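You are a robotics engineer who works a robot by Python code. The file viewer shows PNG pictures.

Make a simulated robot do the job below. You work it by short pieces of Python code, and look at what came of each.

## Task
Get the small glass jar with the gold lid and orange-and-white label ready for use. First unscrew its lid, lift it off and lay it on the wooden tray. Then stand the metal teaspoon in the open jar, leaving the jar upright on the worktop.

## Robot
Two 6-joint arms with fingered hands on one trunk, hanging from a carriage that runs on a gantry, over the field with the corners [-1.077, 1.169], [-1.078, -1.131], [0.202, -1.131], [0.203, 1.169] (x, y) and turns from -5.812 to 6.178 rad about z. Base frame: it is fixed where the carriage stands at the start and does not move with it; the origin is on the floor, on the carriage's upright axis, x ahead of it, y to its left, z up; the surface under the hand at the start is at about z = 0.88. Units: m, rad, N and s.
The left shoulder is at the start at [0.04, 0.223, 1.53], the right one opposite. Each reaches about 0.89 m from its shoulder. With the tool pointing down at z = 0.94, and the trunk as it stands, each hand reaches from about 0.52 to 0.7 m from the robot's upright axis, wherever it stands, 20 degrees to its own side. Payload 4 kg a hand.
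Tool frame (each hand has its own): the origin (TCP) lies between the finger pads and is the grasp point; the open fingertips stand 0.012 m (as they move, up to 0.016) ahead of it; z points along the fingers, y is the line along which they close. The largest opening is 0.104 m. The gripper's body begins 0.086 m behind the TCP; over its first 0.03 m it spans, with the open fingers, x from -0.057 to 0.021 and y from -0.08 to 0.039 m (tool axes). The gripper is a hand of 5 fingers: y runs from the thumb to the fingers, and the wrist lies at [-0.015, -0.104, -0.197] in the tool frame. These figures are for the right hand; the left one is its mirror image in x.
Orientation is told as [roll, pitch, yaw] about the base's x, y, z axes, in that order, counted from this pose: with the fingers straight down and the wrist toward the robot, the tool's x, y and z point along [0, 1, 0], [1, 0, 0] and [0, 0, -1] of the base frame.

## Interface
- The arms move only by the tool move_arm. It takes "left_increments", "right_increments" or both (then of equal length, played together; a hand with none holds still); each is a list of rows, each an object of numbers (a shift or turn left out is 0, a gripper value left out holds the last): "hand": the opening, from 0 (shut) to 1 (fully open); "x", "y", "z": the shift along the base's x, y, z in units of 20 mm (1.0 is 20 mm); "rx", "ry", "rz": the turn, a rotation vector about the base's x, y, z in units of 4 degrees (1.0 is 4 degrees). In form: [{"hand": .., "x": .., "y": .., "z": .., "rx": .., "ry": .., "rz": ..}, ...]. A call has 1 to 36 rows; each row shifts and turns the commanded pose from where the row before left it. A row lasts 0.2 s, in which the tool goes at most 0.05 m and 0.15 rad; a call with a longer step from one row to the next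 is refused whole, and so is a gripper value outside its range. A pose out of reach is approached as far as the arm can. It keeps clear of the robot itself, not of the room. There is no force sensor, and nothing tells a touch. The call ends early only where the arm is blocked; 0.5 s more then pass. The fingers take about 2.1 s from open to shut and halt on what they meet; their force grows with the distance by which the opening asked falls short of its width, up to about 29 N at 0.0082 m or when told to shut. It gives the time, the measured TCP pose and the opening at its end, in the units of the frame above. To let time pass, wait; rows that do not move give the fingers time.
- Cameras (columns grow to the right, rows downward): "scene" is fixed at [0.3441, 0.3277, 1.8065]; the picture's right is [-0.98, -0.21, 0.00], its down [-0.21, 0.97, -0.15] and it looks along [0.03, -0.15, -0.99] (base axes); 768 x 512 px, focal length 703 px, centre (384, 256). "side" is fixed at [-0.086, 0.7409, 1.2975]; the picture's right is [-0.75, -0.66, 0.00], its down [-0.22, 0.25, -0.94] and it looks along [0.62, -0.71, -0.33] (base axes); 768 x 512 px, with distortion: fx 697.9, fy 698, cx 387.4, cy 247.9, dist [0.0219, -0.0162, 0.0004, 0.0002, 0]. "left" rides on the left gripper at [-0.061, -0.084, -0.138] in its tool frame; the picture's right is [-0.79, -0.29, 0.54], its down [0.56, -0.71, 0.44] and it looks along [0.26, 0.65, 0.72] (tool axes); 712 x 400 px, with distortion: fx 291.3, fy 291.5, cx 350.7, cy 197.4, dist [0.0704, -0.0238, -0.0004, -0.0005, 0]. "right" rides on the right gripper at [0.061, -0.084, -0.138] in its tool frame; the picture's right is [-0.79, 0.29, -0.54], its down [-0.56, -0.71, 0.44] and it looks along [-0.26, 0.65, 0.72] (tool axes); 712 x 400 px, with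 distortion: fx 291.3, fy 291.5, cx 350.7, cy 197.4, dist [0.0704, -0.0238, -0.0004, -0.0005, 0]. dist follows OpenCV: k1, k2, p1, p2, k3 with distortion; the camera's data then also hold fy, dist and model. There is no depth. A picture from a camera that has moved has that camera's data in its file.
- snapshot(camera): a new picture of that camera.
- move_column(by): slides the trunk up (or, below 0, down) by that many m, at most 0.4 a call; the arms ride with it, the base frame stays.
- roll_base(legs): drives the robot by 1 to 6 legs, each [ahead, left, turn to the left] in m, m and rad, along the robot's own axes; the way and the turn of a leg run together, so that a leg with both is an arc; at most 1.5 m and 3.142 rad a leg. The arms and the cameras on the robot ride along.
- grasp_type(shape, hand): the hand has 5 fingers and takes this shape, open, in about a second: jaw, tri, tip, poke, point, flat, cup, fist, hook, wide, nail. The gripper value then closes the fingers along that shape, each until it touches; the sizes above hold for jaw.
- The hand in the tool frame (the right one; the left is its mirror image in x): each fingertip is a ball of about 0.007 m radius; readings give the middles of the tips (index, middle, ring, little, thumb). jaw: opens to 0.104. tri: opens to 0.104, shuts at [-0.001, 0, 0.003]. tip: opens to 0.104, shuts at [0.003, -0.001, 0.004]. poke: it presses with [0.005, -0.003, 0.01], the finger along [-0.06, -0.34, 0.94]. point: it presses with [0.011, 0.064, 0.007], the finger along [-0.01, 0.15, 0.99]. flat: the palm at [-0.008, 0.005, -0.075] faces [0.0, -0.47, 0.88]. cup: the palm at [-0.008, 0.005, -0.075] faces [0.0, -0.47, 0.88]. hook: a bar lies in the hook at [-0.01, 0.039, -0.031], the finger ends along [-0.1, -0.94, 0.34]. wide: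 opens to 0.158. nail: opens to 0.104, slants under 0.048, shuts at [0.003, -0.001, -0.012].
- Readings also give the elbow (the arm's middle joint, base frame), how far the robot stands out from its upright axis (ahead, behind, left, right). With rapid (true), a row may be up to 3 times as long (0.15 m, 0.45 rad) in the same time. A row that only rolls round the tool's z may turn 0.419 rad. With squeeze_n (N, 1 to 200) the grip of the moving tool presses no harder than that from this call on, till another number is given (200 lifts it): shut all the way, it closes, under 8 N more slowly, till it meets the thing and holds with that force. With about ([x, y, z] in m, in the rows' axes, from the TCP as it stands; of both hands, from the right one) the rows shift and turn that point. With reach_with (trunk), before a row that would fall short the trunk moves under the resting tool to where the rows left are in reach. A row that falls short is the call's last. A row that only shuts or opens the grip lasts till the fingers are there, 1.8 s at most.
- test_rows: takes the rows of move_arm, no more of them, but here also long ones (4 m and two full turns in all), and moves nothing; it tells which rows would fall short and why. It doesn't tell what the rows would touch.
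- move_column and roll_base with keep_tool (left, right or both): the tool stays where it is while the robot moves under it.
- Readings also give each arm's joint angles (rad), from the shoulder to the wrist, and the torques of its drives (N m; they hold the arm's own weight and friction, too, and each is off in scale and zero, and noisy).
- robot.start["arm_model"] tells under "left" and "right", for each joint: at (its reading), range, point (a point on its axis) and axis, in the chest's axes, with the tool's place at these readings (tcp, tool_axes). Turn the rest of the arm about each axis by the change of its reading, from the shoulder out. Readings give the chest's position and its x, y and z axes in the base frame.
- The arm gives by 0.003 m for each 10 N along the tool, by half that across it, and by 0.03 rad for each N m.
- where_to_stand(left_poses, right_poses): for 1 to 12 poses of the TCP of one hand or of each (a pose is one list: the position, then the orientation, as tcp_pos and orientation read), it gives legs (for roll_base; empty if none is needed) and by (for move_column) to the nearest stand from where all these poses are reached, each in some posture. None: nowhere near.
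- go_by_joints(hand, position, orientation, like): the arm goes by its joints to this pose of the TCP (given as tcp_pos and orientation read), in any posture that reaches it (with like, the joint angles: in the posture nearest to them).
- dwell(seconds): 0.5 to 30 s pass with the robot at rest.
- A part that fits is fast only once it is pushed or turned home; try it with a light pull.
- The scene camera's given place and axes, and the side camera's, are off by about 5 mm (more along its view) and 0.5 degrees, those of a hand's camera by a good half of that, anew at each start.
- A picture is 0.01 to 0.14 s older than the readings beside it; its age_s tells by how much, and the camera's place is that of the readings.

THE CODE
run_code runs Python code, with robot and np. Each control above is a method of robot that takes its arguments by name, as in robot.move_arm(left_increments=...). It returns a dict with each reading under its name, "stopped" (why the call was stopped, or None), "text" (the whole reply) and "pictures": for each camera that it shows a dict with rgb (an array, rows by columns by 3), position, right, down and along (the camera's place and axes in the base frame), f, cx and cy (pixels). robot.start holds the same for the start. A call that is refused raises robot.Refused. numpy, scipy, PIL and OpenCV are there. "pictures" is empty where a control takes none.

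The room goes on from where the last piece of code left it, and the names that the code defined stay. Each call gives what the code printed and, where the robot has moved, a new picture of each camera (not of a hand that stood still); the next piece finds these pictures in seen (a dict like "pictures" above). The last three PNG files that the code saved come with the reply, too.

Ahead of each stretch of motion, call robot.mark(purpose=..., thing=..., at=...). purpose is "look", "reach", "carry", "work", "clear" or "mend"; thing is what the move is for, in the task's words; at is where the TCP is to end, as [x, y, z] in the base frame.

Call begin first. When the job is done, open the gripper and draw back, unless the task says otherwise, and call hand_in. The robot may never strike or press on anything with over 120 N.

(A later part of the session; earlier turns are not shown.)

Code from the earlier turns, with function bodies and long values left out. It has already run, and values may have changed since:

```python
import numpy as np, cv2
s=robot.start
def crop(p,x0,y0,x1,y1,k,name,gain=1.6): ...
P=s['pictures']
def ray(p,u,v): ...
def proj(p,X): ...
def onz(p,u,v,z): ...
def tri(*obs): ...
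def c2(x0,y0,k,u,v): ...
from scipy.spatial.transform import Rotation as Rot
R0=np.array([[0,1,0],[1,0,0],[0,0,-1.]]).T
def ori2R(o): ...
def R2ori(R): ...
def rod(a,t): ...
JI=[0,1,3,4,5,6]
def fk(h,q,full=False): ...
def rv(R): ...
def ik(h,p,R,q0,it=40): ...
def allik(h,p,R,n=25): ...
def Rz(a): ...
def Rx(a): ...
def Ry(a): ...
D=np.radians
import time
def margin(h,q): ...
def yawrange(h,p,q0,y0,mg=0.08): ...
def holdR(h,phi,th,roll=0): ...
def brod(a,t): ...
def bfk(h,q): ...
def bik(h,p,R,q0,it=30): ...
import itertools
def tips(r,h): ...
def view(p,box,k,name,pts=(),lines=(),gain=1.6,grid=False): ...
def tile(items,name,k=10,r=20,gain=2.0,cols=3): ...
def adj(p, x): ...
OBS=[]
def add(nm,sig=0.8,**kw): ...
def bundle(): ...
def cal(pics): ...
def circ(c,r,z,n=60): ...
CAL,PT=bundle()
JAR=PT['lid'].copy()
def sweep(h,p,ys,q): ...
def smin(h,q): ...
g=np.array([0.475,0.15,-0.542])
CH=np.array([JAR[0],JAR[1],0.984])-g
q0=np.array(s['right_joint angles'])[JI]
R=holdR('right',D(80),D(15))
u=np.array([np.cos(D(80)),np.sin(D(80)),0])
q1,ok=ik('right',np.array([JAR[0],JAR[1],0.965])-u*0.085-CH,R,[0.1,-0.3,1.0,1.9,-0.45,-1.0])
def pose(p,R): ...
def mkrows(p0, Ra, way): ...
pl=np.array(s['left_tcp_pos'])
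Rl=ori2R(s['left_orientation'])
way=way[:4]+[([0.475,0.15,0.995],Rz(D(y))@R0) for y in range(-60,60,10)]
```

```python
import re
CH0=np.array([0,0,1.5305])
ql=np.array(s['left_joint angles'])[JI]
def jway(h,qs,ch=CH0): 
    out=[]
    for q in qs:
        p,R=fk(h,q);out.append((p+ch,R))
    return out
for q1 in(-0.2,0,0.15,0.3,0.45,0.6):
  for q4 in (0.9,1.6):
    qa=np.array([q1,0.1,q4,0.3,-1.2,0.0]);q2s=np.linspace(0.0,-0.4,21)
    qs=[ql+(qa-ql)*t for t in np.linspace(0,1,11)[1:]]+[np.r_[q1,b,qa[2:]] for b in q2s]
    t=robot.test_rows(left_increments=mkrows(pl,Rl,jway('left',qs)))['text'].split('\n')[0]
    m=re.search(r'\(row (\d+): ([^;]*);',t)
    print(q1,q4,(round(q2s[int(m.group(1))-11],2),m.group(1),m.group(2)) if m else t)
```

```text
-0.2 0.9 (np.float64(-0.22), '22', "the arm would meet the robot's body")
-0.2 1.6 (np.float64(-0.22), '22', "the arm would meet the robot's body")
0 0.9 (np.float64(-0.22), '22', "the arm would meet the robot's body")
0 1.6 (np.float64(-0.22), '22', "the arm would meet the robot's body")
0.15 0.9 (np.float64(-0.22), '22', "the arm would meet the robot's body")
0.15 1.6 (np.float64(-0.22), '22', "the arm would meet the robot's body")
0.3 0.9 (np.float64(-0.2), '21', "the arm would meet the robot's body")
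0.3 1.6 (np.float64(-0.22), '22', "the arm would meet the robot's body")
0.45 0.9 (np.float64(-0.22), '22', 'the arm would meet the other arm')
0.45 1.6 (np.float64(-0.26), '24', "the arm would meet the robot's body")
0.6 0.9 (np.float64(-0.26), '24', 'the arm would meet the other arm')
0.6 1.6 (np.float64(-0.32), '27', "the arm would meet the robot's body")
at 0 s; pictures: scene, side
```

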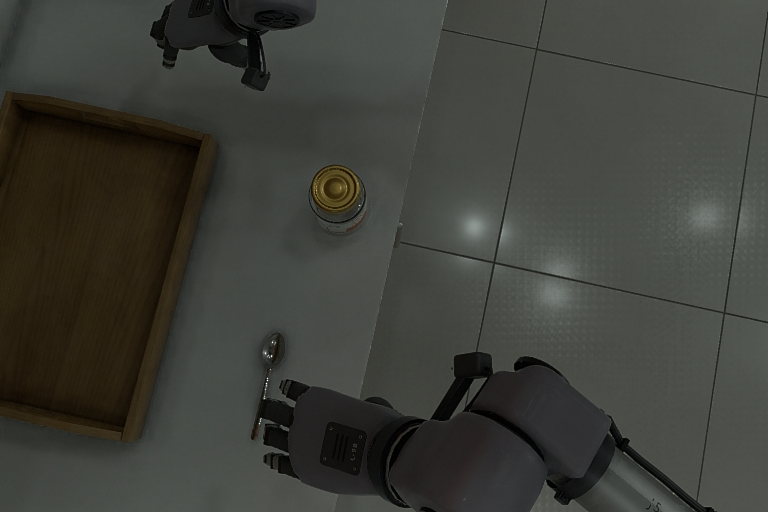

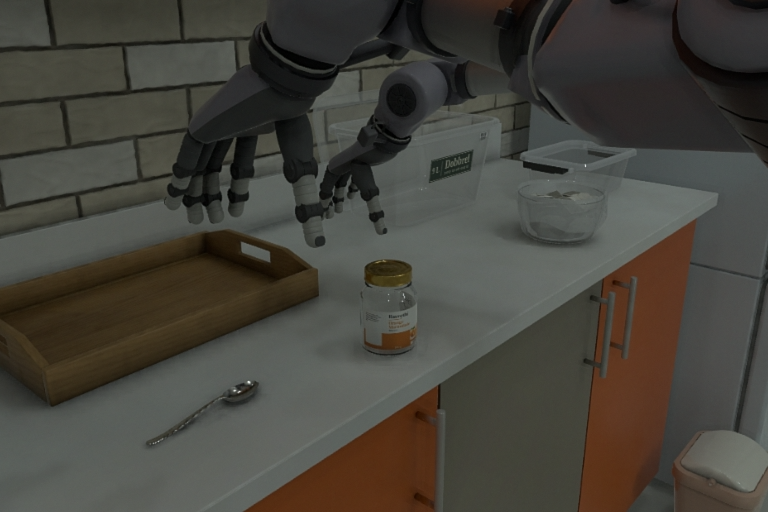

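```python
def q2lim(q1): return np.interp(q1,[0.3,0.45,0.6,0.8],[-0.195,-0.235,-0.295,-0.38])
G=np.array(list(itertools.product([0.36,0.40,0.44,0.48,0.52,0.56,0.6],[0.03,0.06,0.09,0.12,0.15,0.18],[-0.58,-0.55,-0.52,-0.48,-0.44,-0.40])))
n=len(G);t0=time.time()
def good(q,ok,mg): return ok&(mg>0.04)&(q[:,2]>0.35)&(q[:,1]>q2lim(q[:,0])+0.01)
YS=np.arange(-200,161,10)
def longest(row):
    b=(0,0,0);st=None
    for i,v in enumerate(list(row)+[False]):
        if v and st is None:st=i
        if not v and st is not None:
            if YS[i-1]-YS[st]>b[0]:b=(int(YS[i-1]-YS[st]),int(YS[st]),int(YS[i-1]))
            st=None
    return b
FAM={}
for fam,y0,seed in(('N',-70,[0.2,0,1.5,0.55,-1.5,-1.2]),('F',-80,[0.2,0.13,1.3,-2.4,1.4,1.6]),('F2',50,[0,-0.2,1.6,2.3,1.2,-2.2])):
    OK=np.zeros((n,len(YS)),bool)
    qs,ok,mg=bik('left',G,np.tile(Rz(D(y0))@R0,(n,1,1)),np.tile(seed,(n,1)))
    i0=list(YS).index(y0)
    for idx in(range(i0,len(YS)),range(i0,-1,-1)):
        q=qs.copy()
        for i in idx:
            q2,ok,mg=bik('left',G,np.tile(Rz(D(YS[i]))@R0,(n,1,1)),q,8)
            OK[:,i]=good(q2,ok,mg)&(np.abs(q2-q).max(1)<0.6);q=q2
    FAM[fam]=[longest(r) for r in OK]
best=[[] for _ in G]
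for a in(45,60,75,90,105,120,135):
  for b in(5,15,25):
    for fam,seed in(('A',[0.2,-0.2,0.9,1.5,-0.8,-0.7]),('B',[0.2,-0.2,0.6,-1.4,0.9,2.0])):
        q,ok,m2=bik('right',G-[0,0,0.046],np.tile(holdR('right',D(a),D(b)),(n,1,1)),np.tile(seed,(n,1)),20)
        for i in np.where(good(q,ok,m2))[0]:best[i].append(f'{"A" if q[i,4]<0 else "B"}{a}/{b}')
for f in FAM:
  print(f)
  k=0
  for i in sorted(range(n),key=lambda i:-FAM[f][i][0]):
    if best[i] and FAM[f][i][0]>0:
        print(G[i],FAM[f][i],' '.join(sorted(set(best[i]))));k+=1
        if k>16:break
print(time.time()-t0)
```

```text
N
[ 0.48  0.12 -0.55] (120, -170, -50) A105/25
[ 0.52  0.12 -0.52] (90, -140, -50) A90/15
[ 0.56  0.12 -0.44] (90, -140, -50) A105/15 B105/25
[ 0.48  0.09 -0.55] (80, -160, -80) A105/25 A90/15
[ 0.52  0.09 -0.48] (80, -160, -80) A105/15 A90/5 B105/25
[ 0.6   0.12 -0.4 ] (80, -120, -40) A105/15 A105/25 A90/5
[ 0.44  0.09 -0.58] (70, -160, -90) A105/25
[ 0.52  0.09 -0.52] (70, -140, -70) A105/25 A90/15
[ 0.56  0.09 -0.44] (70, -140, -70) A105/15 A90/5 B105/25
[ 0.56  0.12 -0.48] (70, -120, -50) A105/25 A75/5
[ 0.6   0.09 -0.4 ] (70, -120, -50) A105/15 A105/25 A90/5 B105/25 B90/15 B90/25
[ 0.52  0.12 -0.48] (60, -120, -60) A105/15 B105/25
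[ 0.52  0.15 -0.44] (60, -100, -40) A105/5
[ 0.52  0.18 -0.4 ] (60, -90, -30) B120/25
[ 0.56  0.09 -0.48] (60, -120, -60) A105/25 A75/5 A90/15
[ 0.56  0.12 -0.52] (60, -110, -50) A90/25
[ 0.56  0.15 -0.4 ] (60, -100, -40) A105/5 A120/25 B105/15
F
[ 0.52  0.12 -0.48] (120, -150, -30) A105/15 B105/25
[ 0.36  0.09 -0.58] (110, -140, -30) A105/15 A75/5
[ 0.4   0.09 -0.58] (110, -140, -30) A90/15 B105/25
[ 0.4   0.09 -0.55] (110, -140, -30) A105/15 A90/5 B105/25
[ 0.44  0.09 -0.58] (110, -140, -30) A105/25
[ 0.44  0.09 -0.55] (110, -140, -30) A105/15 A75/5 B105/25
[ 0.48  0.09 -0.55] (110, -140, -30) A105/25 A90/15
[ 0.48  0.12 -0.55] (110, -140, -30) A105/25
[ 0.56  0.12 -0.4 ] (110, -140, -30) A105/5 A120/25 B105/15 B105/25
[ 0.36  0.06 -0.58] (100, -140, -40) A105/15 A105/25 A120/25 A60/5 A75/15 A75/5 A90/15 A90/5 B105/25
[ 0.36  0.09 -0.55] (100, -130, -30) A105/5 A120/15 A90/5 B105/15 B120/25
[ 0.36  0.12 -0.55] (100, -130, -30) A105/5
[ 0.4   0.06 -0.58] (100, -140, -40) A105/25 A120/25 A75/15 A90/15 B105/25
[ 0.4   0.06 -0.55] (100, -140, -40) A105/15 A120/25 A75/5 A90/15 A90/5 B105/15 B105/25 B120/25
[ 0.44  0.03 -0.58] (100, -140, -40) A105/25 A60/15 A75/15 A90/15 A90/25 B90/25
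[ 0.44  0.06 -0.58] (100, -140, -40) A105/25 A75/15 A90/15
[ 0.44  0.06 -0.55] (100, -140, -40) A105/15 A105/25 A120/25 A60/5 A75/5 A90/15 B105/25
F2
[ 0.4   0.09 -0.4 ] (40, -90, -50) B120/15 B120/25 B120/5 B135/15 B135/25 B135/5
[ 0.44  0.09 -0.58] (30, -160, -130) A105/25
[ 0.48  0.12 -0.55] (20, 130, 150) A105/25
[ 0.56  0.12 -0.48] (20, 100, 120) A105/25 A75/5
[ 0.6   0.12 -0.48] (20, 80, 100) A90/25
[ 0.48  0.09 -0.55] (10, 130, 140) A105/25 A90/15
[ 0.48  0.09 -0.52] (10, -180, -170) A105/15 A90/5 B105/25
[ 0.52  0.12 -0.52] (10, 120, 130) A90/15
[ 0.52  0.18 -0.4 ] (10, 30, 40) B120/25
[ 0.56  0.12 -0.52] (10, 100, 110) A90/25
[ 0.6   0.09 -0.44] (10, 90, 100) A105/25 A90/15 B90/25
[ 0.6   0.09 -0.4 ] (10, 100, 110) A105/15 A105/25 A90/5 B105/25 B90/15 B90/25
[ 0.6   0.12 -0.4 ] (10, 90, 100) A105/15 A105/25 A90/5
9.987970113754272
at 0 s; pictures: none, as the robot has not moved
```

```python
G=np.array(list(itertools.product(np.arange(0.46,0.561,0.015),np.arange(0.09,0.151,0.01),np.arange(-0.56,-0.469,0.01))))
n=len(G);t0=time.time()
YS=np.arange(-180,1,5)
def lidrange(tilt):
    OK=np.zeros((n,len(YS)),bool);y0=-90;Tt=R0@Ry(D(tilt))
    qs,ok,mg=bik('left',G,np.tile(Rz(D(y0))@Tt,(n,1,1)),np.tile([0.2,0,1.5,0.55,-1.5,-1.2],(n,1)))
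    i0=list(YS).index(y0)
    for idx in(range(i0,len(YS)),range(i0,-1,-1)):
        q=qs.copy()
        for i in idx:
            q2,ok,mg=bik('left',G,np.tile(Rz(D(YS[i]))@Tt,(n,1,1)),q,5)
            OK[:,i]=good(q2,ok,mg)&(np.abs(q2-q).max(1)<0.6);q=q2
    return [longest(r) for r in OK]
LR={t:lidrange(t) for t in(-8,0,8)}
best=[[] for _ in G]
for a in(80,90,100,110,120):
  for b in(10,15,20,25):
        q,ok,m2=bik('right',G-[0,0,0.048],np.tile(holdR('right',D(a),D(b)),(n,1,1)),np.tile([0.2,-0.2,0.9,1.5,-0.8,-0.7],(n,1)),15)
        for i in np.where(good(q,ok,m2))[0]:best[i].append(f'{a}/{b}({q[i,1]-q2lim(q[i,0]):.2f},{q[i,2]:.1f})')
for f in LR:
  print(f);k=0
  for i in sorted(range(n),key=lambda i:-LR[f][i][0]):
    if best[i]:
        print(G[i],LR[f][i],' '.join(best[i]));k+=1
        if k>(22 if f==0 else 8):break
print(time.time()-t0)
```

```text
-8
[ 0.475  0.13  -0.53 ] (150, -180, -30) 90/10(0.03,0.4)
[ 0.46  0.12 -0.55] (145, -180, -35) 110/25(0.03,0.4)
[ 0.475  0.12  -0.53 ] (140, -180, -40) 90/10(0.01,0.5) 100/15(0.04,0.5)
[ 0.49  0.12 -0.51] (140, -180, -40) 110/20(0.06,0.5)
[ 0.46  0.11 -0.55] (135, -180, -45) 110/25(0.03,0.5)
[ 0.46  0.12 -0.54] (135, -175, -40) 90/10(0.02,0.5) 100/15(0.03,0.5)
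[ 0.475  0.11  -0.53 ] (135, -180, -45) 90/10(0.01,0.6) 100/15(0.04,0.6)
[ 0.49  0.14 -0.52] (135, -160, -25) 110/25(0.01,0.5)
[ 0.46  0.11 -0.54] (130, -175, -45) 90/10(0.02,0.6) 100/15(0.03,0.6)
0
[ 0.46  0.12 -0.55] (125, -180, -55) 110/25(0.03,0.4)
[ 0.505  0.13  -0.51 ] (125, -170, -45) 90/10(0.02,0.5) 110/25(0.04,0.5)
[ 0.46  0.11 -0.56] (120, -180, -60) 90/15(0.04,0.4) 100/20(0.06,0.4)
[ 0.475  0.11  -0.54 ] (120, -180, -60) 110/25(0.05,0.5)
[ 0.505  0.14  -0.52 ] (120, -160, -40) 100/20(0.02,0.4)
[ 0.46  0.11 -0.55] (115, -180, -65) 110/25(0.03,0.5)
[ 0.475  0.11  -0.55 ] (115, -175, -60) 90/15(0.02,0.5) 100/20(0.07,0.4)
[ 0.49  0.11 -0.52] (115, -180, -65) 90/10(0.01,0.6) 100/15(0.04,0.6) 110/25(0.01,0.7)
[ 0.52  0.13 -0.49] (115, -160, -45) 100/15(0.02,0.6) 110/25(0.01,0.6)
[ 0.46  0.1  -0.56] (110, -180, -70) 90/15(0.03,0.5) 100/20(0.04,0.5)
[ 0.475  0.1   -0.54 ] (110, -180, -70) 110/25(0.04,0.6)
[ 0.49  0.1  -0.52] (110, -180, -70) 90/10(0.02,0.7) 100/15(0.05,0.6) 110/25(0.02,0.7)
[ 0.49  0.11 -0.53] (110, -170, -60) 110/25(0.09,0.4)
[ 0.49  0.12 -0.54] (110, -160, -50) 90/15(0.04,0.4)
[ 0.49  0.13 -0.55] (110, -155, -45) 100/25(0.03,0.4)
[ 0.505  0.12  -0.51 ] (110, -165, -55) 90/10(0.01,0.6) 100/15(0.08,0.4) 110/25(0.03,0.6)
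[ 0.52  0.13 -0.5 ] (110, -155, -45) 90/10(0.03,0.5)
[ 0.535  0.14  -0.48 ] (110, -150, -40) 100/15(0.07,0.4) 110/25(0.07,0.4)
[ 0.535  0.15  -0.5  ] (110, -140, -30) 90/15(0.02,0.4)
[ 0.46  0.1  -0.55] (105, -180, -75) 110/25(0.03,0.6)
[ 0.475  0.1   -0.53 ] (105, -180, -75) 90/10(0.02,0.7) 100/15(0.04,0.6)
[ 0.505  0.11  -0.51 ] (105, -165, -60) 90/10(0.02,0.6) 100/15(0.06,0.5) 110/25(0.04,0.6)
[ 0.52  0.12 -0.49] (105, -160, -55) 100/15(0.02,0.6) 110/25(0.02,0.7)
8
[ 0.505  0.14  -0.52 ] (120, -175, -55) 100/20(0.02,0.4)
[ 0.49  0.12 -0.54] (110, -175, -65) 90/15(0.04,0.4)
[ 0.49  0.13 -0.55] (110, -170, -60) 100/25(0.03,0.4)
[ 0.52  0.13 -0.5 ] (110, -170, -60) 90/10(0.03,0.5)
[ 0.535  0.15  -0.5  ] (110, -155, -45) 90/15(0.02,0.4)
[ 0.46  0.11 -0.56] (105, -180, -75) 90/15(0.04,0.4) 100/20(0.06,0.4)
[ 0.475  0.11  -0.55 ] (105, -180, -75) 90/15(0.02,0.5) 100/20(0.07,0.4)
[ 0.49  0.11 -0.53] (105, -180, -75) 110/25(0.09,0.4)
[ 0.52  0.12 -0.5 ] (105, -170, -65) 90/10(0.02,0.6) 110/25(0.07,0.5)
7.376017093658447
at 0 s; pictures: none, as the robot has not moved
```

```python
pr0=np.array(s['right_tcp_pos']);Rr0=ori2R(s['right_orientation'])
def lidR(y,tilt=-8): return Rz(D(y))@R0@Ry(D(tilt))
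def trial(g,phi,th,ys,tilt=-8,hz=0.046):
    g=np.array(g);L=g+CH0
    R=holdR('right',D(phi),D(th));u=np.array([np.cos(D(phi)),np.sin(D(phi)),0])
    H=L-[0,0,hz]
    q1,ok=ik('right',H-u*0.10+[0,0,0.03]-CH0,R,[0.1,-0.1,1.2,1.4,-0.8,-0.4])
    qh,ok2=ik('right',H-CH0,R,q1);print('pre',q1,ok,'hold',qh,ok2,smin('right',qh)[0])
    wr=jway('right',[q0+(q1-q0)*t for t in np.linspace(0,1,13)[1:]])+[(H-u*0.05+[0,0,0.005],R),(H,R)]
    wl=[(pl,Rl)]*len(wr)
    wl+=[(L+[0,0,0.04],lidR(-80,tilt))]+[(L,lidR(y,tilt)) for y in ys]
    wr+=[wr[-1]]*(len(wl)-len(wr))
    print(robot.test_rows(left_increments=mkrows(pl,Rl,wl),right_increments=mkrows(pr0,Rr0,wr))['text'])
trial([0.48,0.118,-0.527],100,15,range(-90,-200,-10))
trial([0.48,0.118,-0.527],100,15,range(-70,0,5))
```

```text
pre [ 0.2807 -0.0678  0.969   1.4535 -1.0084 -0.4091] True hold [ 0.4268 -0.203   0.5589  1.5614 -0.8793 -0.7266] True 0.01750722593270567
every row is in reach
left fingertips at the last pose, as now bent (base frame): [[0.426, 0.138, 1.003], [0.421, 0.118, 0.999], [0.417, 0.097, 1.0], [0.417, 0.071, 1.014], [0.539, 0.107, 1.002]]
right fingertips at the last pose, as now bent (base frame): [[0.536, 0.133, 0.967], [0.538, 0.129, 0.946], [0.54, 0.12, 0.927], [0.54, 0.096, 0.909], [0.422, 0.11, 0.957]]
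pre [ 0.2807 -0.0678  0.969   1.4535 -1.0084 -0.4091] True hold [ 0.4268 -0.203   0.5589  1.5614 -0.8793 -0.7266] True 0.01750722593270567
left hand would fall short: row 24, 25, 26, 27, 28, 29 (row 24: the arm would meet the robot's body; short by 0.0 m and 0.052 rad; no clear posture reaches the last pose from here; it does with the tool turned by [-0.017, -0.262, 0.035] rad about the base axes; with reach_with the robot looks for a place from which the rows are in reach)
left fingertips at the last pose, as now bent (base frame): [[0.538, 0.101, 1.003], [0.54, 0.121, 0.999], [0.542, 0.143, 1.0], [0.54, 0.169, 1.014], [0.422, 0.122, 1.002]]
right fingertips at the last pose, as now bent (base frame): [[0.536, 0.133, 0.967], [0.538, 0.129, 0.946], [0.54, 0.12, 0.927], [0.54, 0.096, 0.909], [0.422, 0.11, 0.957]]
at 0 s; pictures: scene, side
```

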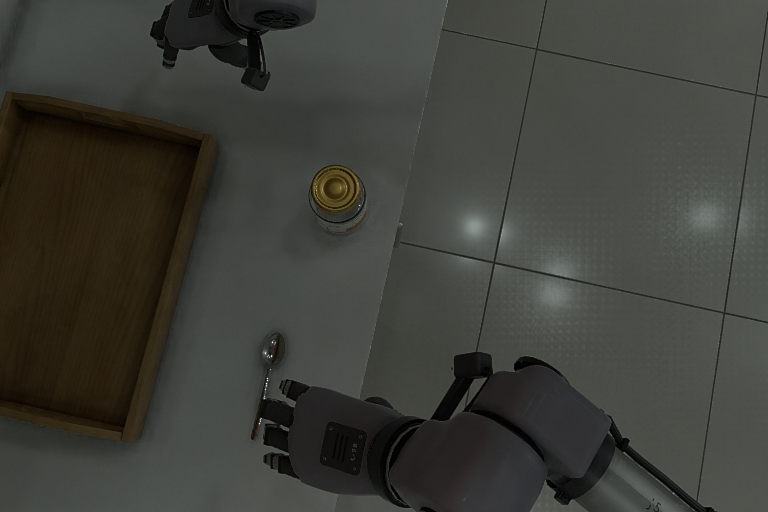

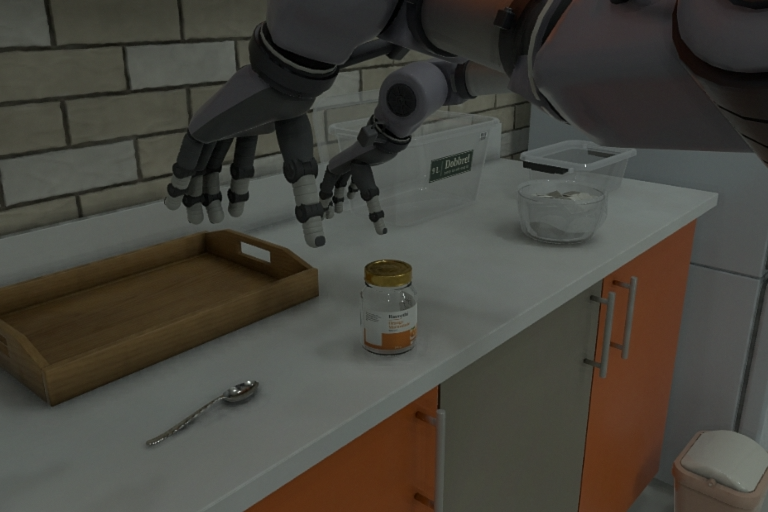

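```python
def trial(g,phi,th,tilt=-8,hz=0.046):
    g=np.array(g);L=g+CH0
    R=holdR('right',D(phi),D(th));u=np.array([np.cos(D(phi)),np.sin(D(phi)),0])
    H=L-[0,0,hz]
    q1,ok=ik('right',H-u*0.10+[0,0,0.03]-CH0,R,[0.1,-0.1,1.2,1.4,-0.8,-0.4])
    qh,ok2=ik('right',H-CH0,R,q1);out=[g,phi,th,np.round(qh,2),ok2]
    for ys in(range(-95,-200,-5),range(-75,0,5)):
        wr=jway('right',[q0+(q1-q0)*t for t in np.linspace(0,1,11)[1:]])+[(H-u*0.05+[0,0,0.005],R),(H,R)]
        wl=[(pl,Rl)]*len(wr)
        wl+=[(L+[0,0,0.04],lidR(-80,tilt))]+[(L,lidR(y,tilt)) for y in ys]
        wr+=[wr[-1]]*(len(wl)-len(wr))
        t=robot.test_rows(left_increments=mkrows(pl,Rl,wl),right_increments=mkrows(pr0,Rr0,wr))['text']
        m=re.search(r'(\w+) hand would fall short.*?\(row (\d+): ([^;]*);',t)
        out.append((m.group(1),ys[int(m.group(2))-14] if int(m.group(2))>=14 else 'row'+m.group(2),m.group(3)) if m else 'all')
    print(*out)
for phi,th in[(100,15),(110,15),(110,20),(95,10)]: trial([0.442,0.1295,-0.5465],phi,th)
for phi,th in[(100,15),(105,15),(105,18)]:
  for g in([0.475,0.115,-0.527],[0.475,0.125,-0.527],[0.485,0.115,-0.527],[0.47,0.11,-0.535]): trial(g,phi,th)
```

```text
[ 0.442   0.1295 -0.5465] 100 15 [ 0.34 -0.22  0.61  1.57 -0.87 -0.78] True ('left', -175, "the arm would meet the robot's body") ('left', -25, "the arm would meet the robot's body")
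[ 0.442   0.1295 -0.5465] 110 15 [ 0.62 -0.19  0.13  1.65 -0.98 -0.98] False ('left', -175, "the arm would meet the robot's body") ('left', -25, "the arm would meet the robot's body")
[ 0.442   0.1295 -0.5465] 110 20 [ 0.49 -0.22  0.43  1.44 -0.95 -0.8 ] True ('left', -175, "the arm would meet the robot's body") ('left', -25, "the arm would meet the robot's body")
[ 0.442   0.1295 -0.5465] 95 10 [ 0.31 -0.21  0.59  1.75 -0.86 -0.86] False ('left', -175, "the arm would meet the robot's body") ('left', -25, "the arm would meet the robot's body")
[ 0.475  0.115 -0.527] 100 15 [ 0.38 -0.21  0.65  1.52 -0.88 -0.68] True ('left', -195, "the arm would meet the robot's body") ('left', -30, "the arm would meet the robot's body")
[ 0.475  0.125 -0.527] 100 15 [ 0.4  -0.22  0.6   1.54 -0.87 -0.71] True ('left', -195, "the arm would meet the robot's body") ('left', -25, "the arm would meet the robot's body")
[ 0.485  0.115 -0.527] 100 15 [ 0.48 -0.19  0.45  1.62 -0.89 -0.79] True ('left', -170, 'the arm is stretched') ('left', -30, "the arm would meet the robot's body")
[ 0.47   0.11  -0.535] 100 15 [ 0.4  -0.19  0.58  1.57 -0.89 -0.74] True ('left', -190, "the arm would meet the robot's body") ('left', -35, "the arm would meet the robot's body")
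[ 0.475  0.115 -0.527] 105 15 [ 0.68 -0.17  0.08  1.73 -0.96 -0.99] False ('left', -195, "the arm would meet the robot's body") ('left', -30, "the arm would meet the robot's body")
[ 0.475  0.125 -0.527] 105 15 [ 0.51 -0.2   0.43  1.56 -0.93 -0.77] False ('left', -195, "the arm would meet the robot's body") ('left', -25, "the arm would meet the robot's body")
[ 0.485  0.115 -0.527] 105 15 [ 0.71 -0.16  0.04  1.75 -0.95 -1.  ] False ('left', -170, 'the arm is stretched') ('left', -30, "the arm would meet the robot's body")
[ 0.47   0.11  -0.535] 105 15 [ 0.48 -0.18  0.46  1.56 -0.95 -0.77] False ('left', -190, "the arm would meet the robot's body") ('left', -35, "the arm would meet the robot's body")
[ 0.475  0.115 -0.527] 105 18 [ 0.43 -0.21  0.61  1.42 -0.93 -0.66] True ('left', -195, "the arm would meet the robot's body") ('left', -30, "the arm would meet the robot's body")
[ 0.475  0.125 -0.527] 105 18 [ 0.45 -0.22  0.55  1.44 -0.91 -0.69] True ('left', -195, "the arm would meet the robot's body") ('left', -25, "the arm would meet the robot's body")
[ 0.485  0.115 -0.527] 105 18 [ 0.6  -0.19  0.28  1.58 -0.92 -0.85] False ('left', -170, 'the arm is stretched') ('left', -30, "the arm would meet the robot's body")
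[ 0.47   0.11  -0.535] 105 18 [ 0.45 -0.19  0.53  1.48 -0.93 -0.72] True ('left', -190, "the arm would meet the robot's body") ('left', -35, "the arm would meet the robot's body")
at 0 s; pictures: scene, side
```

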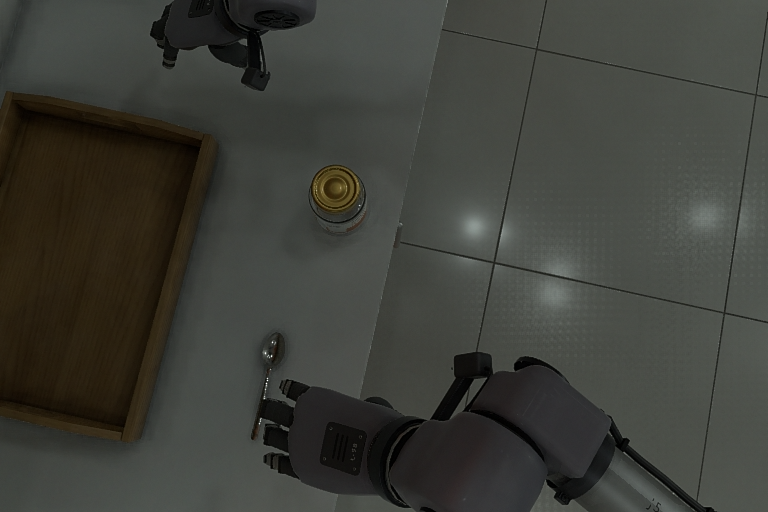

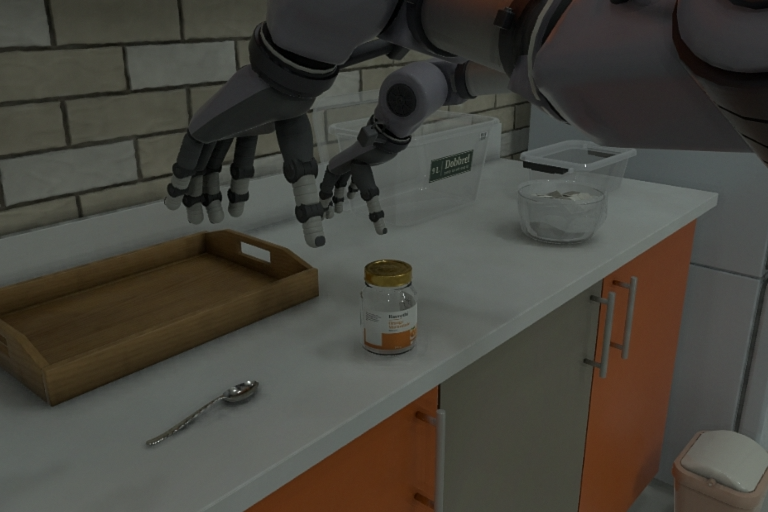

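```python
PHI,TH=D(102),D(15)
RH=holdR('right',PHI,TH);U=np.array([np.cos(PHI),np.sin(PHI),0])
H=np.array([JAR[0],JAR[1],0.939])
PRE=H-U*0.095+[0,0,0.025]
q1,ok=ik('right',PRE-CH0,RH,[0.1,-0.1,1.2,1.4,-0.8,-0.4]);qh,ok2=ik('right',H-CH0,RH,q1)
print(PRE,q1,ok,qh,ok2)
print(fk('right',qh,True)[2]+CH0)
tp=np.array(s['right_fingertips'])
box=np.array([[x,y,z] for x in(-0.061,0.024) for y in(-0.068,0.074) for z in(-0.129,0.011)])
for t in np.linspace(0,1,11):
    q=q0+(q1-q0)*t;p,RR=fk('right',q);W=p+CH0+tp@RR.T
    print(round(t,1),p+CH0,'tips lowest %.3f'%W[:,2].min(),'to jar %.3f'%np.linalg.norm(W[:,:2]-JAR[:2],axis=1).min(),'max y',W[np.argmax(W[:4,1])],'max x %.3f'%W[:,0].max())
```

```text
[0.4619 0.0366 0.964 ] [ 0.2409 -0.09    0.9323  1.4685 -1.0224 -0.4983] True [ 0.3847 -0.2151  0.5323  1.5775 -0.9014 -0.8053] True
[[ 0.04   -0.1524  1.5305]
 [ 0.04   -0.223   1.5305]
 [ 0.1943 -0.1495  1.2302]
 [ 0.2534 -0.1281  1.1483]
 [ 0.3803 -0.0823  0.9755]
 [ 0.4039 -0.034   0.9641]]
0.0 [0.6226 0.0066 0.9818] tips lowest 0.978 to jar 0.173 max y [0.6806 0.0178 0.978 ] max x 0.682
0.1 [ 0.6483 -0.0111  0.9809] tips lowest 0.969 to jar 0.199 max y [ 0.707  -0.0076  0.9879] max x 0.707
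0.2 [ 0.6674 -0.0219  0.9862] tips lowest 0.966 to jar 0.220 max y [ 0.7241 -0.0236  1.0033] max x 0.724
0.3 [ 0.6779 -0.0244  0.9947] tips lowest 0.968 to jar 0.231 max y [ 0.7311 -0.0293  1.0202] max x 0.731
0.4 [ 0.6781 -0.019   1.0034] tips lowest 0.973 to jar 0.229 max y [ 0.728  -0.0253  1.0347] max x 0.728
0.5 [ 0.6669 -0.0072  1.0093] tips lowest 0.977 to jar 0.214 max y [ 0.7147 -0.0137  1.0437] max x 0.718
0.6 [0.6442 0.0081 1.0103] tips lowest 0.980 to jar 0.187 max y [0.6917 0.0029 1.0452] max x 0.698
0.7 [0.6106 0.0233 1.0054] tips lowest 0.978 to jar 0.150 max y [0.6597 0.0211 1.0383] max x 0.670
0.8 [0.5675 0.0349 0.9949] tips lowest 0.974 to jar 0.113 max y [0.6194 0.0378 1.0232] max x 0.631
0.9 [0.517  0.0399 0.9804] tips lowest 0.948 to jar 0.093 max y [0.5716 0.05   1.001 ] max x 0.582
1.0 [0.4619 0.0366 0.964 ] tips lowest 0.916 to jar 0.106 max y [0.5172 0.055  0.9738] max x 0.523
at 0 s; pictures: none, as the robot has not moved
```

```python
def show(r):
    for k in['t','stopped','left_tcp_pos','left_orientation','left_width','left_fingertips','left_joint angles','left_joint torques','right_tcp_pos','right_orientation','right_width','right_fingertips','right_joint angles','right_joint torques','chest position']:
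        print(k,r.get(k))
def q7(q): return [float(v) for v in np.r_[q[:2],0,q[2:]]]
robot.mark(purpose='reach',thing='glass jar',at=[float(v) for v in H])
r=robot.go_by_joints(hand='right',position=[float(v) for v in PRE],orientation=[float(v) for v in R2ori(RH)],like=q7(q1))
print(r['text'])
```

```text
t: 3.1
left_tcp_pos: [0.3682, 0.3731, 1.1179]
left_orientation: [0.0, 0.002, -0.001]
left_width: 0.1034
left_shape: jaw
left_fingertips: [[-0.0104, 0.0581, 0.0032], [0.0101, 0.0592, 0.004], [0.0307, 0.0596, -0.0001], [0.0555, 0.0548, -0.0183], [-0.0003, -0.059, 0.0015]]
left_joint angles: [-0.461, 0.744, 0.0, 2.293, 0.347, -1.1, 0.527]
left_joint torques: [2.92, 9.15, -0.12, 4.84, -0.87, 0.52, 0.01]
left_elbow: [-0.0465, 0.457, 1.2874]
right_tcp_pos: [0.4626, 0.0358, 0.9649]
right_orientation: [1.309, 0.001, 0.21]
right_width: 0.104
right_shape: jaw
right_fingertips: [[0.0112, 0.058, 0.0038], [-0.0092, 0.0598, 0.0042], [-0.0304, 0.0591, 0.0001], [-0.0542, 0.0556, -0.0184], [0.0, -0.0591, 0.0013]]
right_joint angles: [0.237, -0.091, 0.0, 0.941, 1.464, -1.023, -0.492]
right_joint torques: [11.81, -3.78, 0.79, 7.22, 0.8, -0.3, -0.07]
right_elbow: [0.1531, -0.1942, 1.2014]
trunk travel left (down, up): [-0.703, 0.097]
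robot x, y, heading: [0.0015, -0.0016, 0.004]
stands out: [0.545, 0.119, 0.536, 0.283]
chest position: [-0.0005, -0.0002, 1.5285]
chest axes: [[1.0, 0.0, 0.0001], [0.0, 1.0, 0.0], [-0.0001, 0.0, 1.0]]
at 3 s; pictures: scene, right, side
```

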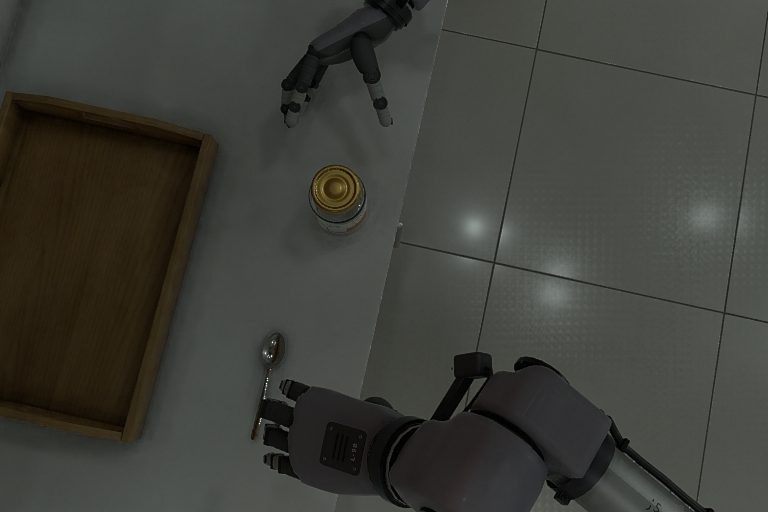

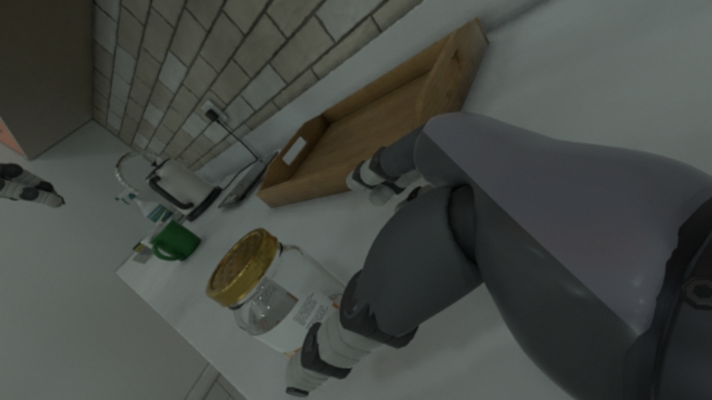

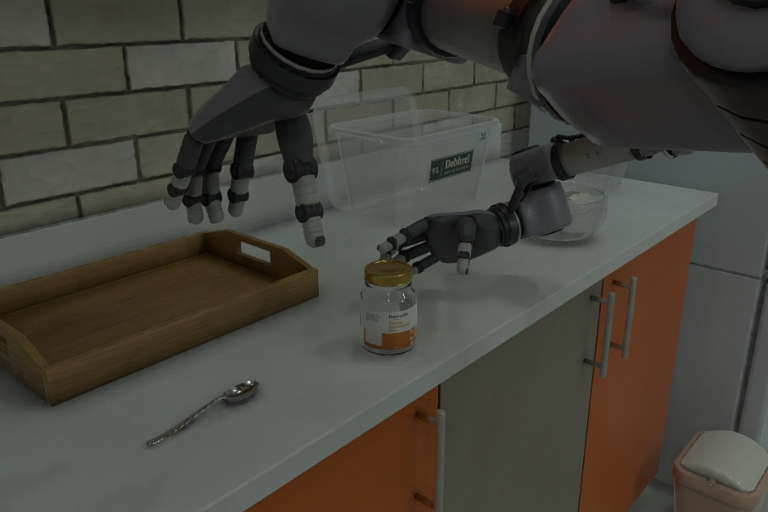

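```python
r1=r;S1=dict(seen);Q1=cal(S1);T1=tips(r1,'right')
ls=[circ(JAR,0.029,JAR[2]),circ(JAR,0.029,JAR[2]-0.014),circ(JAR,0.036,0.888)]
view(Q1['scene'],(270,70,410,250),6,'a.png',[T1],ls)
view(Q1['side'],(350,220,490,300),8,'b.png',[T1],ls)
view(Q1['right'],(190,170,370,370),5,'c.png',[T1,PT['B']],ls)
print(proj(Q1['scene'],T1),proj(Q1['side'],T1))
```

```text
[[289.6632 118.9169]
 [290.3671 120.6841]
 [293.0346 118.9066]
 [297.8842 106.3559]
 [384.5928 118.4294]] [[382.5221 246.9713]
 [383.187  259.0831]
 [386.9373 269.9386]
 [397.0886 276.7452]
 [461.9331 267.1966]]
at 3 s; pictures: a.png, b.png, c.png
```

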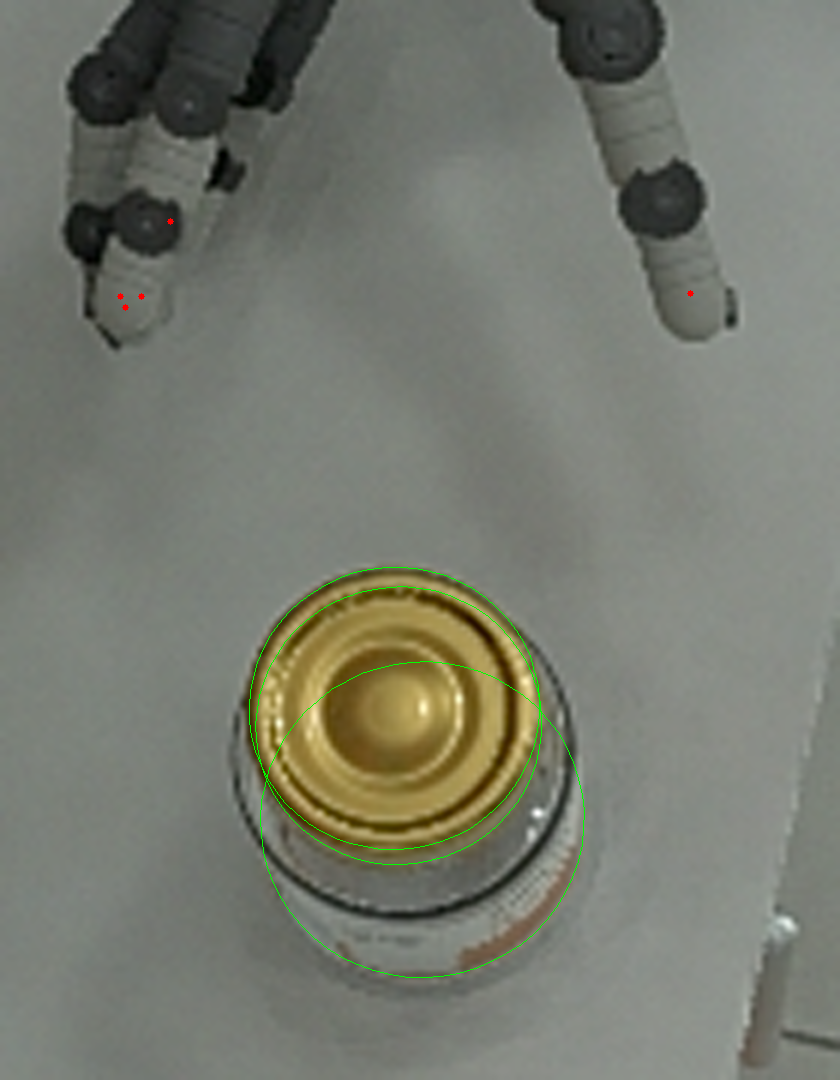

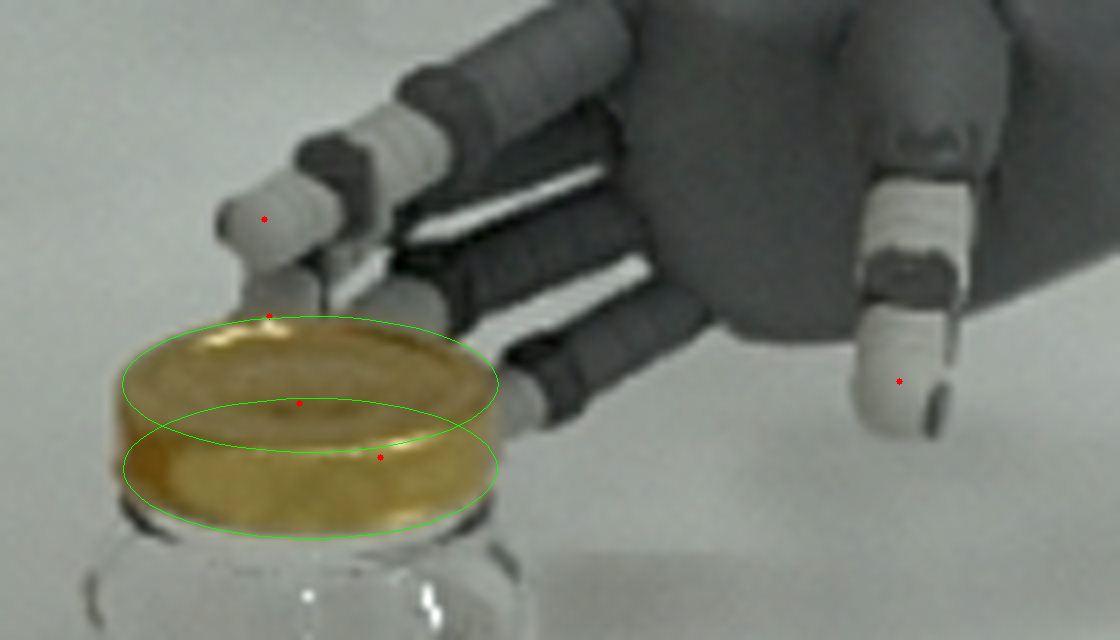

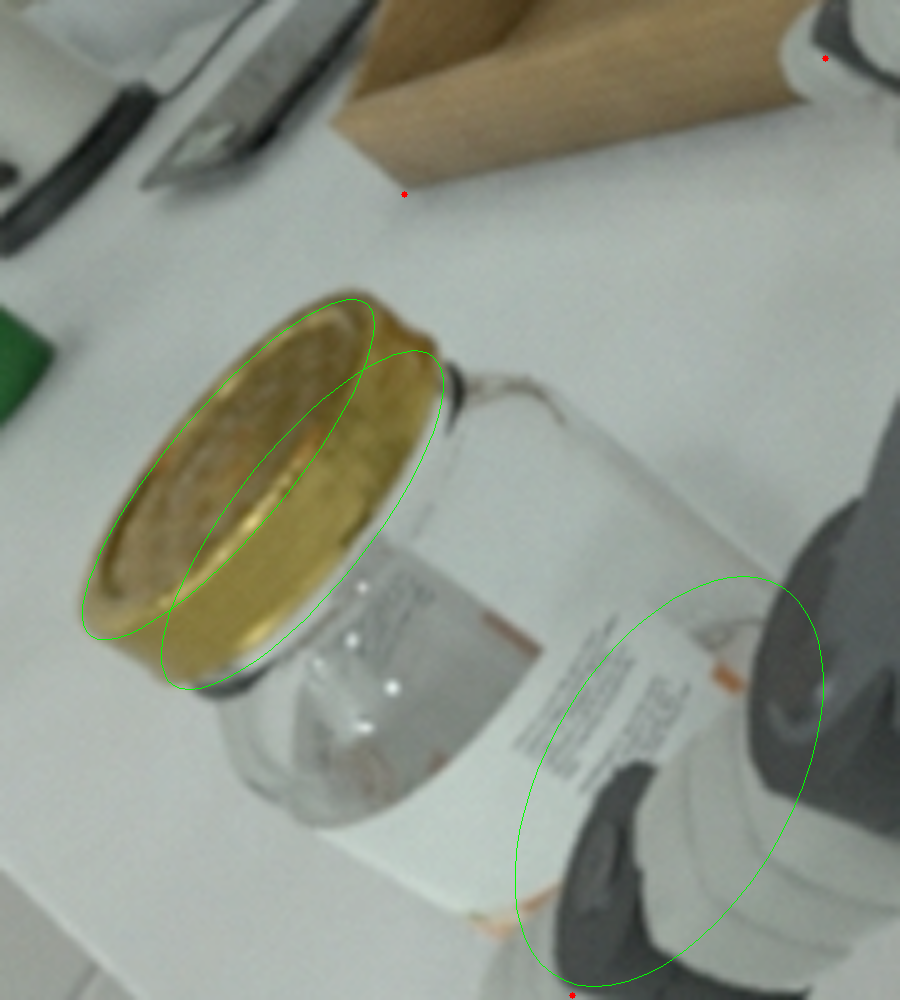

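```python
def addp(pics,nm,sig=0.8,**kw):
    for c,uv in kw.items():OBS.append((c,pics[c],nm,np.array(uv,float),sig))
addp(S1,T1[0],0.8,scene=c2(270,70,6,128,297),side=c2(350,220,8,266,222))
addp(S1,T1[4],0.8,scene=c2(270,70,6,694,302),side=c2(350,220,8,900,390))
addp(S1,'B',1.0,right=c2(190,170,5,408,190))
addp(S1,'lid',0.8,right=c2(190,170,5,233,452))
CAL,PT=bundle();JAR=PT['lid'].copy()
H=np.array([JAR[0],JAR[1],0.939])
from scipy.spatial.transform import Slerp
def cur(r,h): return np.array(r[h+'_tcp_pos']),ori2R(r[h+'_orientation'])
def ease(n,a=0.25):
    # trapezoid profile, n rows
    t=(np.arange(n)+.5)/n;v=np.minimum(1,np.minimum(t,1-t)/a);return np.cumsum(v)/v.sum()
def bez(pts,t):
    pts=[np.array(p,float) for p in pts]
    while len(pts)>1:pts=[a+(b-a)*t for a,b in zip(pts,pts[1:])]
    return pts[0]
def rint(Ra,Rb,t): return Rot.from_rotvec(rv(Rb@Ra.T)*t).as_matrix()@Ra
pL,RL=cur(r1,'left');pR,RR_=cur(r1,'right')
N=24;e=ease(N,0.15);Y0=-165
top=np.array([JAR[0],JAR[1],1.025])
wl=[(bez([pL,[JAR[0],JAR[1]+0.05,1.11],top],t),lidR(Y0*t,-8*t),1-0.2*t) for t in e]
er=ease(10,0.35)
wr=[(bez([pR,H-U*0.045,H],t),rint(RR_,RH,t)) for t in er];wr+=[wr[-1]]*(N-10)
rowsL=mkrows(pL,RL,wl);rowsR=mkrows(pR,RR_,wr)
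print(max(np.linalg.norm([x['rx'],x['ry'],x['rz']])*4 for x in rowsL))
t=robot.test_rows(left_increments=rowsL,right_increments=rowsR)['text'];print(t)
if t.startswith('every row'):
    robot.mark(purpose='reach',thing='gold lid of the jar',at=[float(JAR[0]),float(JAR[1]),0.987])
    r=robot.grasp_type(shape='tri',hand='left')
    r=robot.move_arm(left_increments=rowsL,right_increments=rowsR);show(r)
```

```text
A [0.6242 0.0801 0.8811] [0.0011 0.0008 0.0015]
A1 [0.6269 0.0784 0.9218] [0.0019 0.0016 0.0023]
A2 [0.6343 0.0902 0.9245] [0.001  0.0008 0.0013]
B [0.6243 0.478  0.8799] [0.0015 0.001  0.0015]
C [0.9042 0.0806 0.9221] [0.0028 0.0014 0.0023]
lid [0.4429 0.1289 0.9856] [0.0007 0.0009 0.0007]
send [0.4828 0.4487 0.8817] [0.0013 0.0009 0.0016]
sneck [0.4829 0.3545 0.8917] [0.0014 0.001  0.0017]
stip [0.484  0.309  0.8894] [0.0012 0.0009 0.0016]
scene [ 0.0007 -0.0014  0.0018  0.0037  0.0039 -0.0093]
side [ 0.0024 -0.0003  0.0041  0.0002  0.0026  0.0008]
left [ 0.0011 -0.0002  0.0014  0.0001  0.0028 -0.0026]
right [ 0.0001  0.      0.0006 -0.0008 -0.0008 -0.0004]
res [ 0.4  0.4 -0.1  0.1  0.  -0.2  0.2 -0.1  0.3 -0.1 -0.2  0.2 -0.2 -0.2
  0.   0.2  0.5  0.2 -0.  -0.1  0.  -0.2 -0.1 -0.2 -0.4 -0.2  0.6  0.2
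 -0.6  0.2 -0.2 -0.2  1.2  0.2  0.3 -0.2  0.5  0.1 -0.6 -0.3  0.2  0.3
  0.1  0.1 -0.1 -0.5  0.1 -0.1 -1.5 -0.5  1.4  0.6 -0.1 -0.3  0.3  0.1
 -0.5  0.2  0.1  0.4  0.5  0.2  0.7 -0.2 -0.3  0.6  0.4 -0.2 -0.4  0.1
 -0.1  0.2 -0.7  0.1  0.4 -0.2  0.6  0.5 -0.3  0.1  0.4  0.2 -0.2  0.6
  0.2 -0.4 -0.9  0.4 -0.2 -0.1 -0.1 -1.   0.  -0.8 -0.4  0.5 -0.   0.2]
8.080136902305554
left hand would fall short: row 14, 15, 16, 17, 18, 19, 20, 21, 22 (row 14: joint 5 at its end (1 is at the shoulder); short by 0.007 m and 0.087 rad; the last pose is in reach with the trunk moved by 0.05 m; with reach_with the robot looks for a place from which the rows are in reach)
left fingertips at the last pose, as now bent (base frame): [[0.385, 0.124, 1.024], [0.389, 0.104, 1.02], [0.395, 0.083, 1.021], [0.405, 0.059, 1.036], [0.5, 0.144, 1.023]]
right fingertips at the last pose, as now bent (base frame): [[0.498, 0.147, 0.948], [0.5, 0.143, 0.928], [0.502, 0.134, 0.908], [0.503, 0.11, 0.89], [0.384, 0.119, 0.938]]
at 3 s; pictures: scene, side
```

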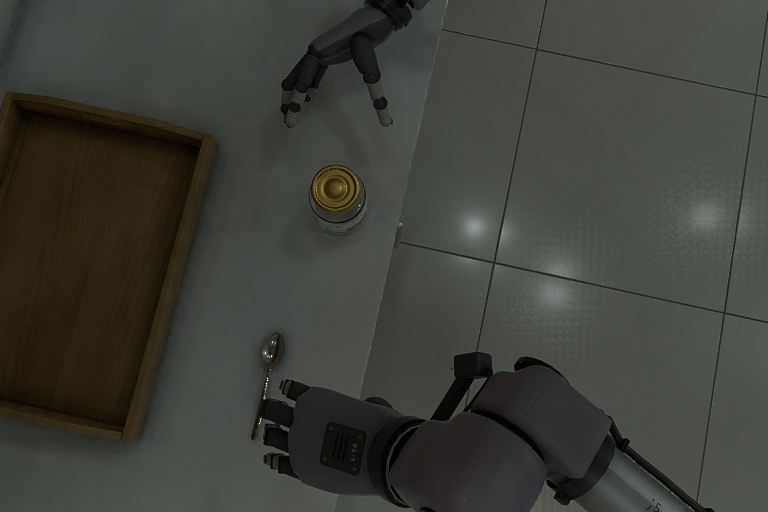

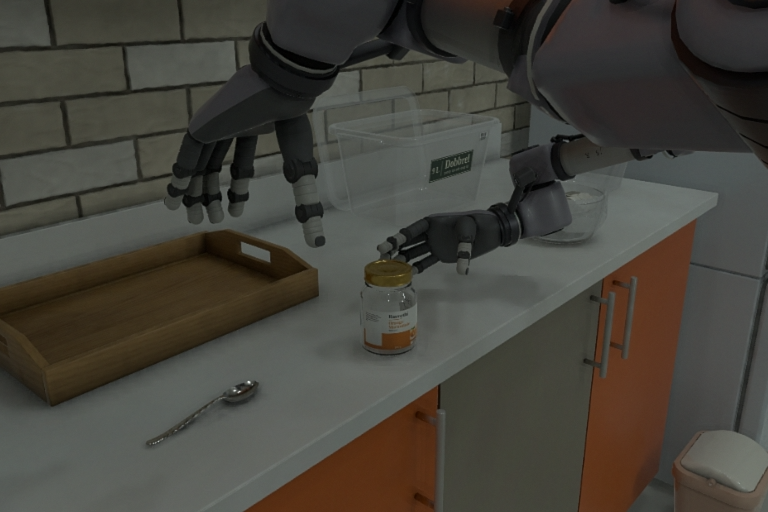

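```python
CHn=np.array([0,0,1.5295])
for z in(0.987,1.0,1.01):
    q=np.array([0.2,0,1.5,0.55,-1.5,-1.2]);o=[]
    for y in(-30,-45,-90,-120,-135,-150,-165):
        q,ok=ik('left',np.r_[JAR[:2],z]-CHn,lidR(y),q);o.append((y,ok,np.round(q[[0,1,2,4]],2).tolist()))
    print(z,o)
def path1(ztop,Y0):
    top=np.array([JAR[0],JAR[1],ztop]);wl=[]
    for t in ease(24,0.15):
        tp=min(1,t/0.72);tp=1-(1-tp)**1.6
        wl.append((bez([pL,[JAR[0],JAR[1]+0.07,1.055],top],tp),lidR(Y0*t,-8*min(1,t*1.5)),1-0.2*min(1,t*1.5)))
    return wl
wl=path1(1.006,-165)
q=ql.copy()
for w in wl:
    q,ok=ik('left',w[0]-CHn,w[1],q);print(w[0],ok,np.round(q,2))
rowsL=mkrows(pL,RL,wl)
t=robot.test_rows(left_increments=rowsL,right_increments=rowsR)['text'];print(t)
```

```text
0.987 [(-30, True, [-0.03, -0.19, 1.75, -1.23]), (-45, True, [0.04, -0.13, 1.7, -1.37]), (-90, True, [0.3, -0.09, 1.39, -1.77]), (-120, True, [0.46, -0.15, 1.12, -1.96]), (-135, True, [0.53, -0.2, 0.97, -2.0]), (-150, False, [0.58, -0.24, 0.85, -2.01]), (-165, False, [0.61, -0.29, 0.76, -2.01])]
1.0 [(-30, True, [-0.02, -0.2, 1.79, -1.27]), (-45, True, [0.04, -0.14, 1.74, -1.41]), (-90, True, [0.3, -0.09, 1.44, -1.81]), (-120, True, [0.46, -0.16, 1.17, -2.0]), (-135, False, [0.52, -0.2, 1.03, -2.01]), (-150, False, [0.57, -0.25, 0.92, -2.01]), (-165, False, [0.59, -0.3, 0.83, -2.01])]
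1.01 [(-30, True, [-0.02, -0.21, 1.82, -1.3]), (-45, True, [0.05, -0.14, 1.77, -1.44]), (-90, True, [0.29, -0.1, 1.47, -1.83]), (-120, False, [0.45, -0.16, 1.21, -2.01]), (-135, False, [0.52, -0.21, 1.08, -2.01]), (-150, False, [0.56, -0.25, 0.96, -2.01]), (-165, False, [0.58, -0.3, 0.88, -2.01])]
[0.3704 0.3679 1.116 ] True [-0.44  0.71  2.29  0.36 -1.11  0.48]
[0.3768 0.3527 1.1104] True [-0.39  0.61  2.27  0.38 -1.16  0.34]
[0.3867 0.3288 1.1015] True [-0.31  0.49  2.25  0.41 -1.22  0.14]
[0.3986 0.2984 1.0897] True [-0.23  0.36  2.2   0.45 -1.29 -0.08]
[0.409  0.2705 1.0783] True [-0.16  0.26  2.14  0.49 -1.35 -0.27]
[0.4175 0.2458 1.0678] True [-0.1   0.2   2.08  0.54 -1.4  -0.44]
[0.4245 0.224  1.058 ] True [-0.05  0.14  2.01  0.58 -1.46 -0.59]
[0.43   0.205  1.0491] True [ 0.01  0.1   1.94  0.61 -1.53 -0.73]
[0.4342 0.1885 1.0409] True [ 0.06  0.06  1.86  0.63 -1.59 -0.86]
[0.4374 0.1744 1.0335] True [ 0.12  0.03  1.78  0.65 -1.66 -0.99]
[0.4397 0.1623 1.0269] True [ 0.17 -0.    1.7   0.65 -1.72 -1.12]
[0.4412 0.1523 1.021 ] True [ 0.23 -0.03  1.61  0.64 -1.79 -1.24]
[0.4421 0.144  1.016 ] True [ 0.28 -0.06  1.52  0.62 -1.85 -1.36]
[0.4426 0.1375 1.0118] True [ 0.33 -0.09  1.43  0.58 -1.9  -1.49]
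[0.4428 0.1326 1.0085] True [ 0.38 -0.12  1.33  0.53 -1.95 -1.62]
[0.4429 0.1295 1.0064] True [ 0.43 -0.14  1.24  0.47 -1.99 -1.75]
[0.4429 0.1289 1.006 ] False [ 0.47 -0.17  1.17  0.4  -2.01 -1.88]
[0.4429 0.1289 1.006 ] False [ 0.5  -0.19  1.1   0.33 -2.01 -2.02]
[0.4429 0.1289 1.006 ] False [ 0.53 -0.22  1.03  0.25 -2.01 -2.15]
[0.4429 0.1289 1.006 ] False [ 0.56 -0.24  0.96  0.16 -2.01 -2.29]
[0.4429 0.1289 1.006 ] False [ 0.58 -0.27  0.91  0.07 -2.01 -2.42]
[0.4429 0.1289 1.006 ] False [ 0.58 -0.29  0.88  0.   -2.01 -2.52]
[0.4429 0.1289 1.006 ] False [ 0.59 -0.3   0.86 -0.04 -2.01 -2.57]
[0.4429 0.1289 1.006 ] False [ 0.59 -0.3   0.86 -0.06 -2.01 -2.59]
left hand would fall short: row 18, 19, 20, 21 (row 18: joint 5 at its end (1 is at the shoulder); short by 0.001 m and 0.122 rad; the last pose is in reach with the trunk moved by 0.05 m; with reach_with the robot looks for a place from which the rows are in reach)
left fingertips at the last pose, as now bent (base frame): [[0.385, 0.124, 1.005], [0.389, 0.104, 1.001], [0.395, 0.083, 1.002], [0.405, 0.059, 1.017], [0.5, 0.144, 1.005]]
right fingertips at the last pose, as now bent (base frame): [[0.498, 0.147, 0.948], [0.5, 0.143, 0.928], [0.502, 0.134, 0.908], [0.503, 0.11, 0.89], [0.384, 0.119, 0.938]]
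at 3 s; pictures: scene, side
```

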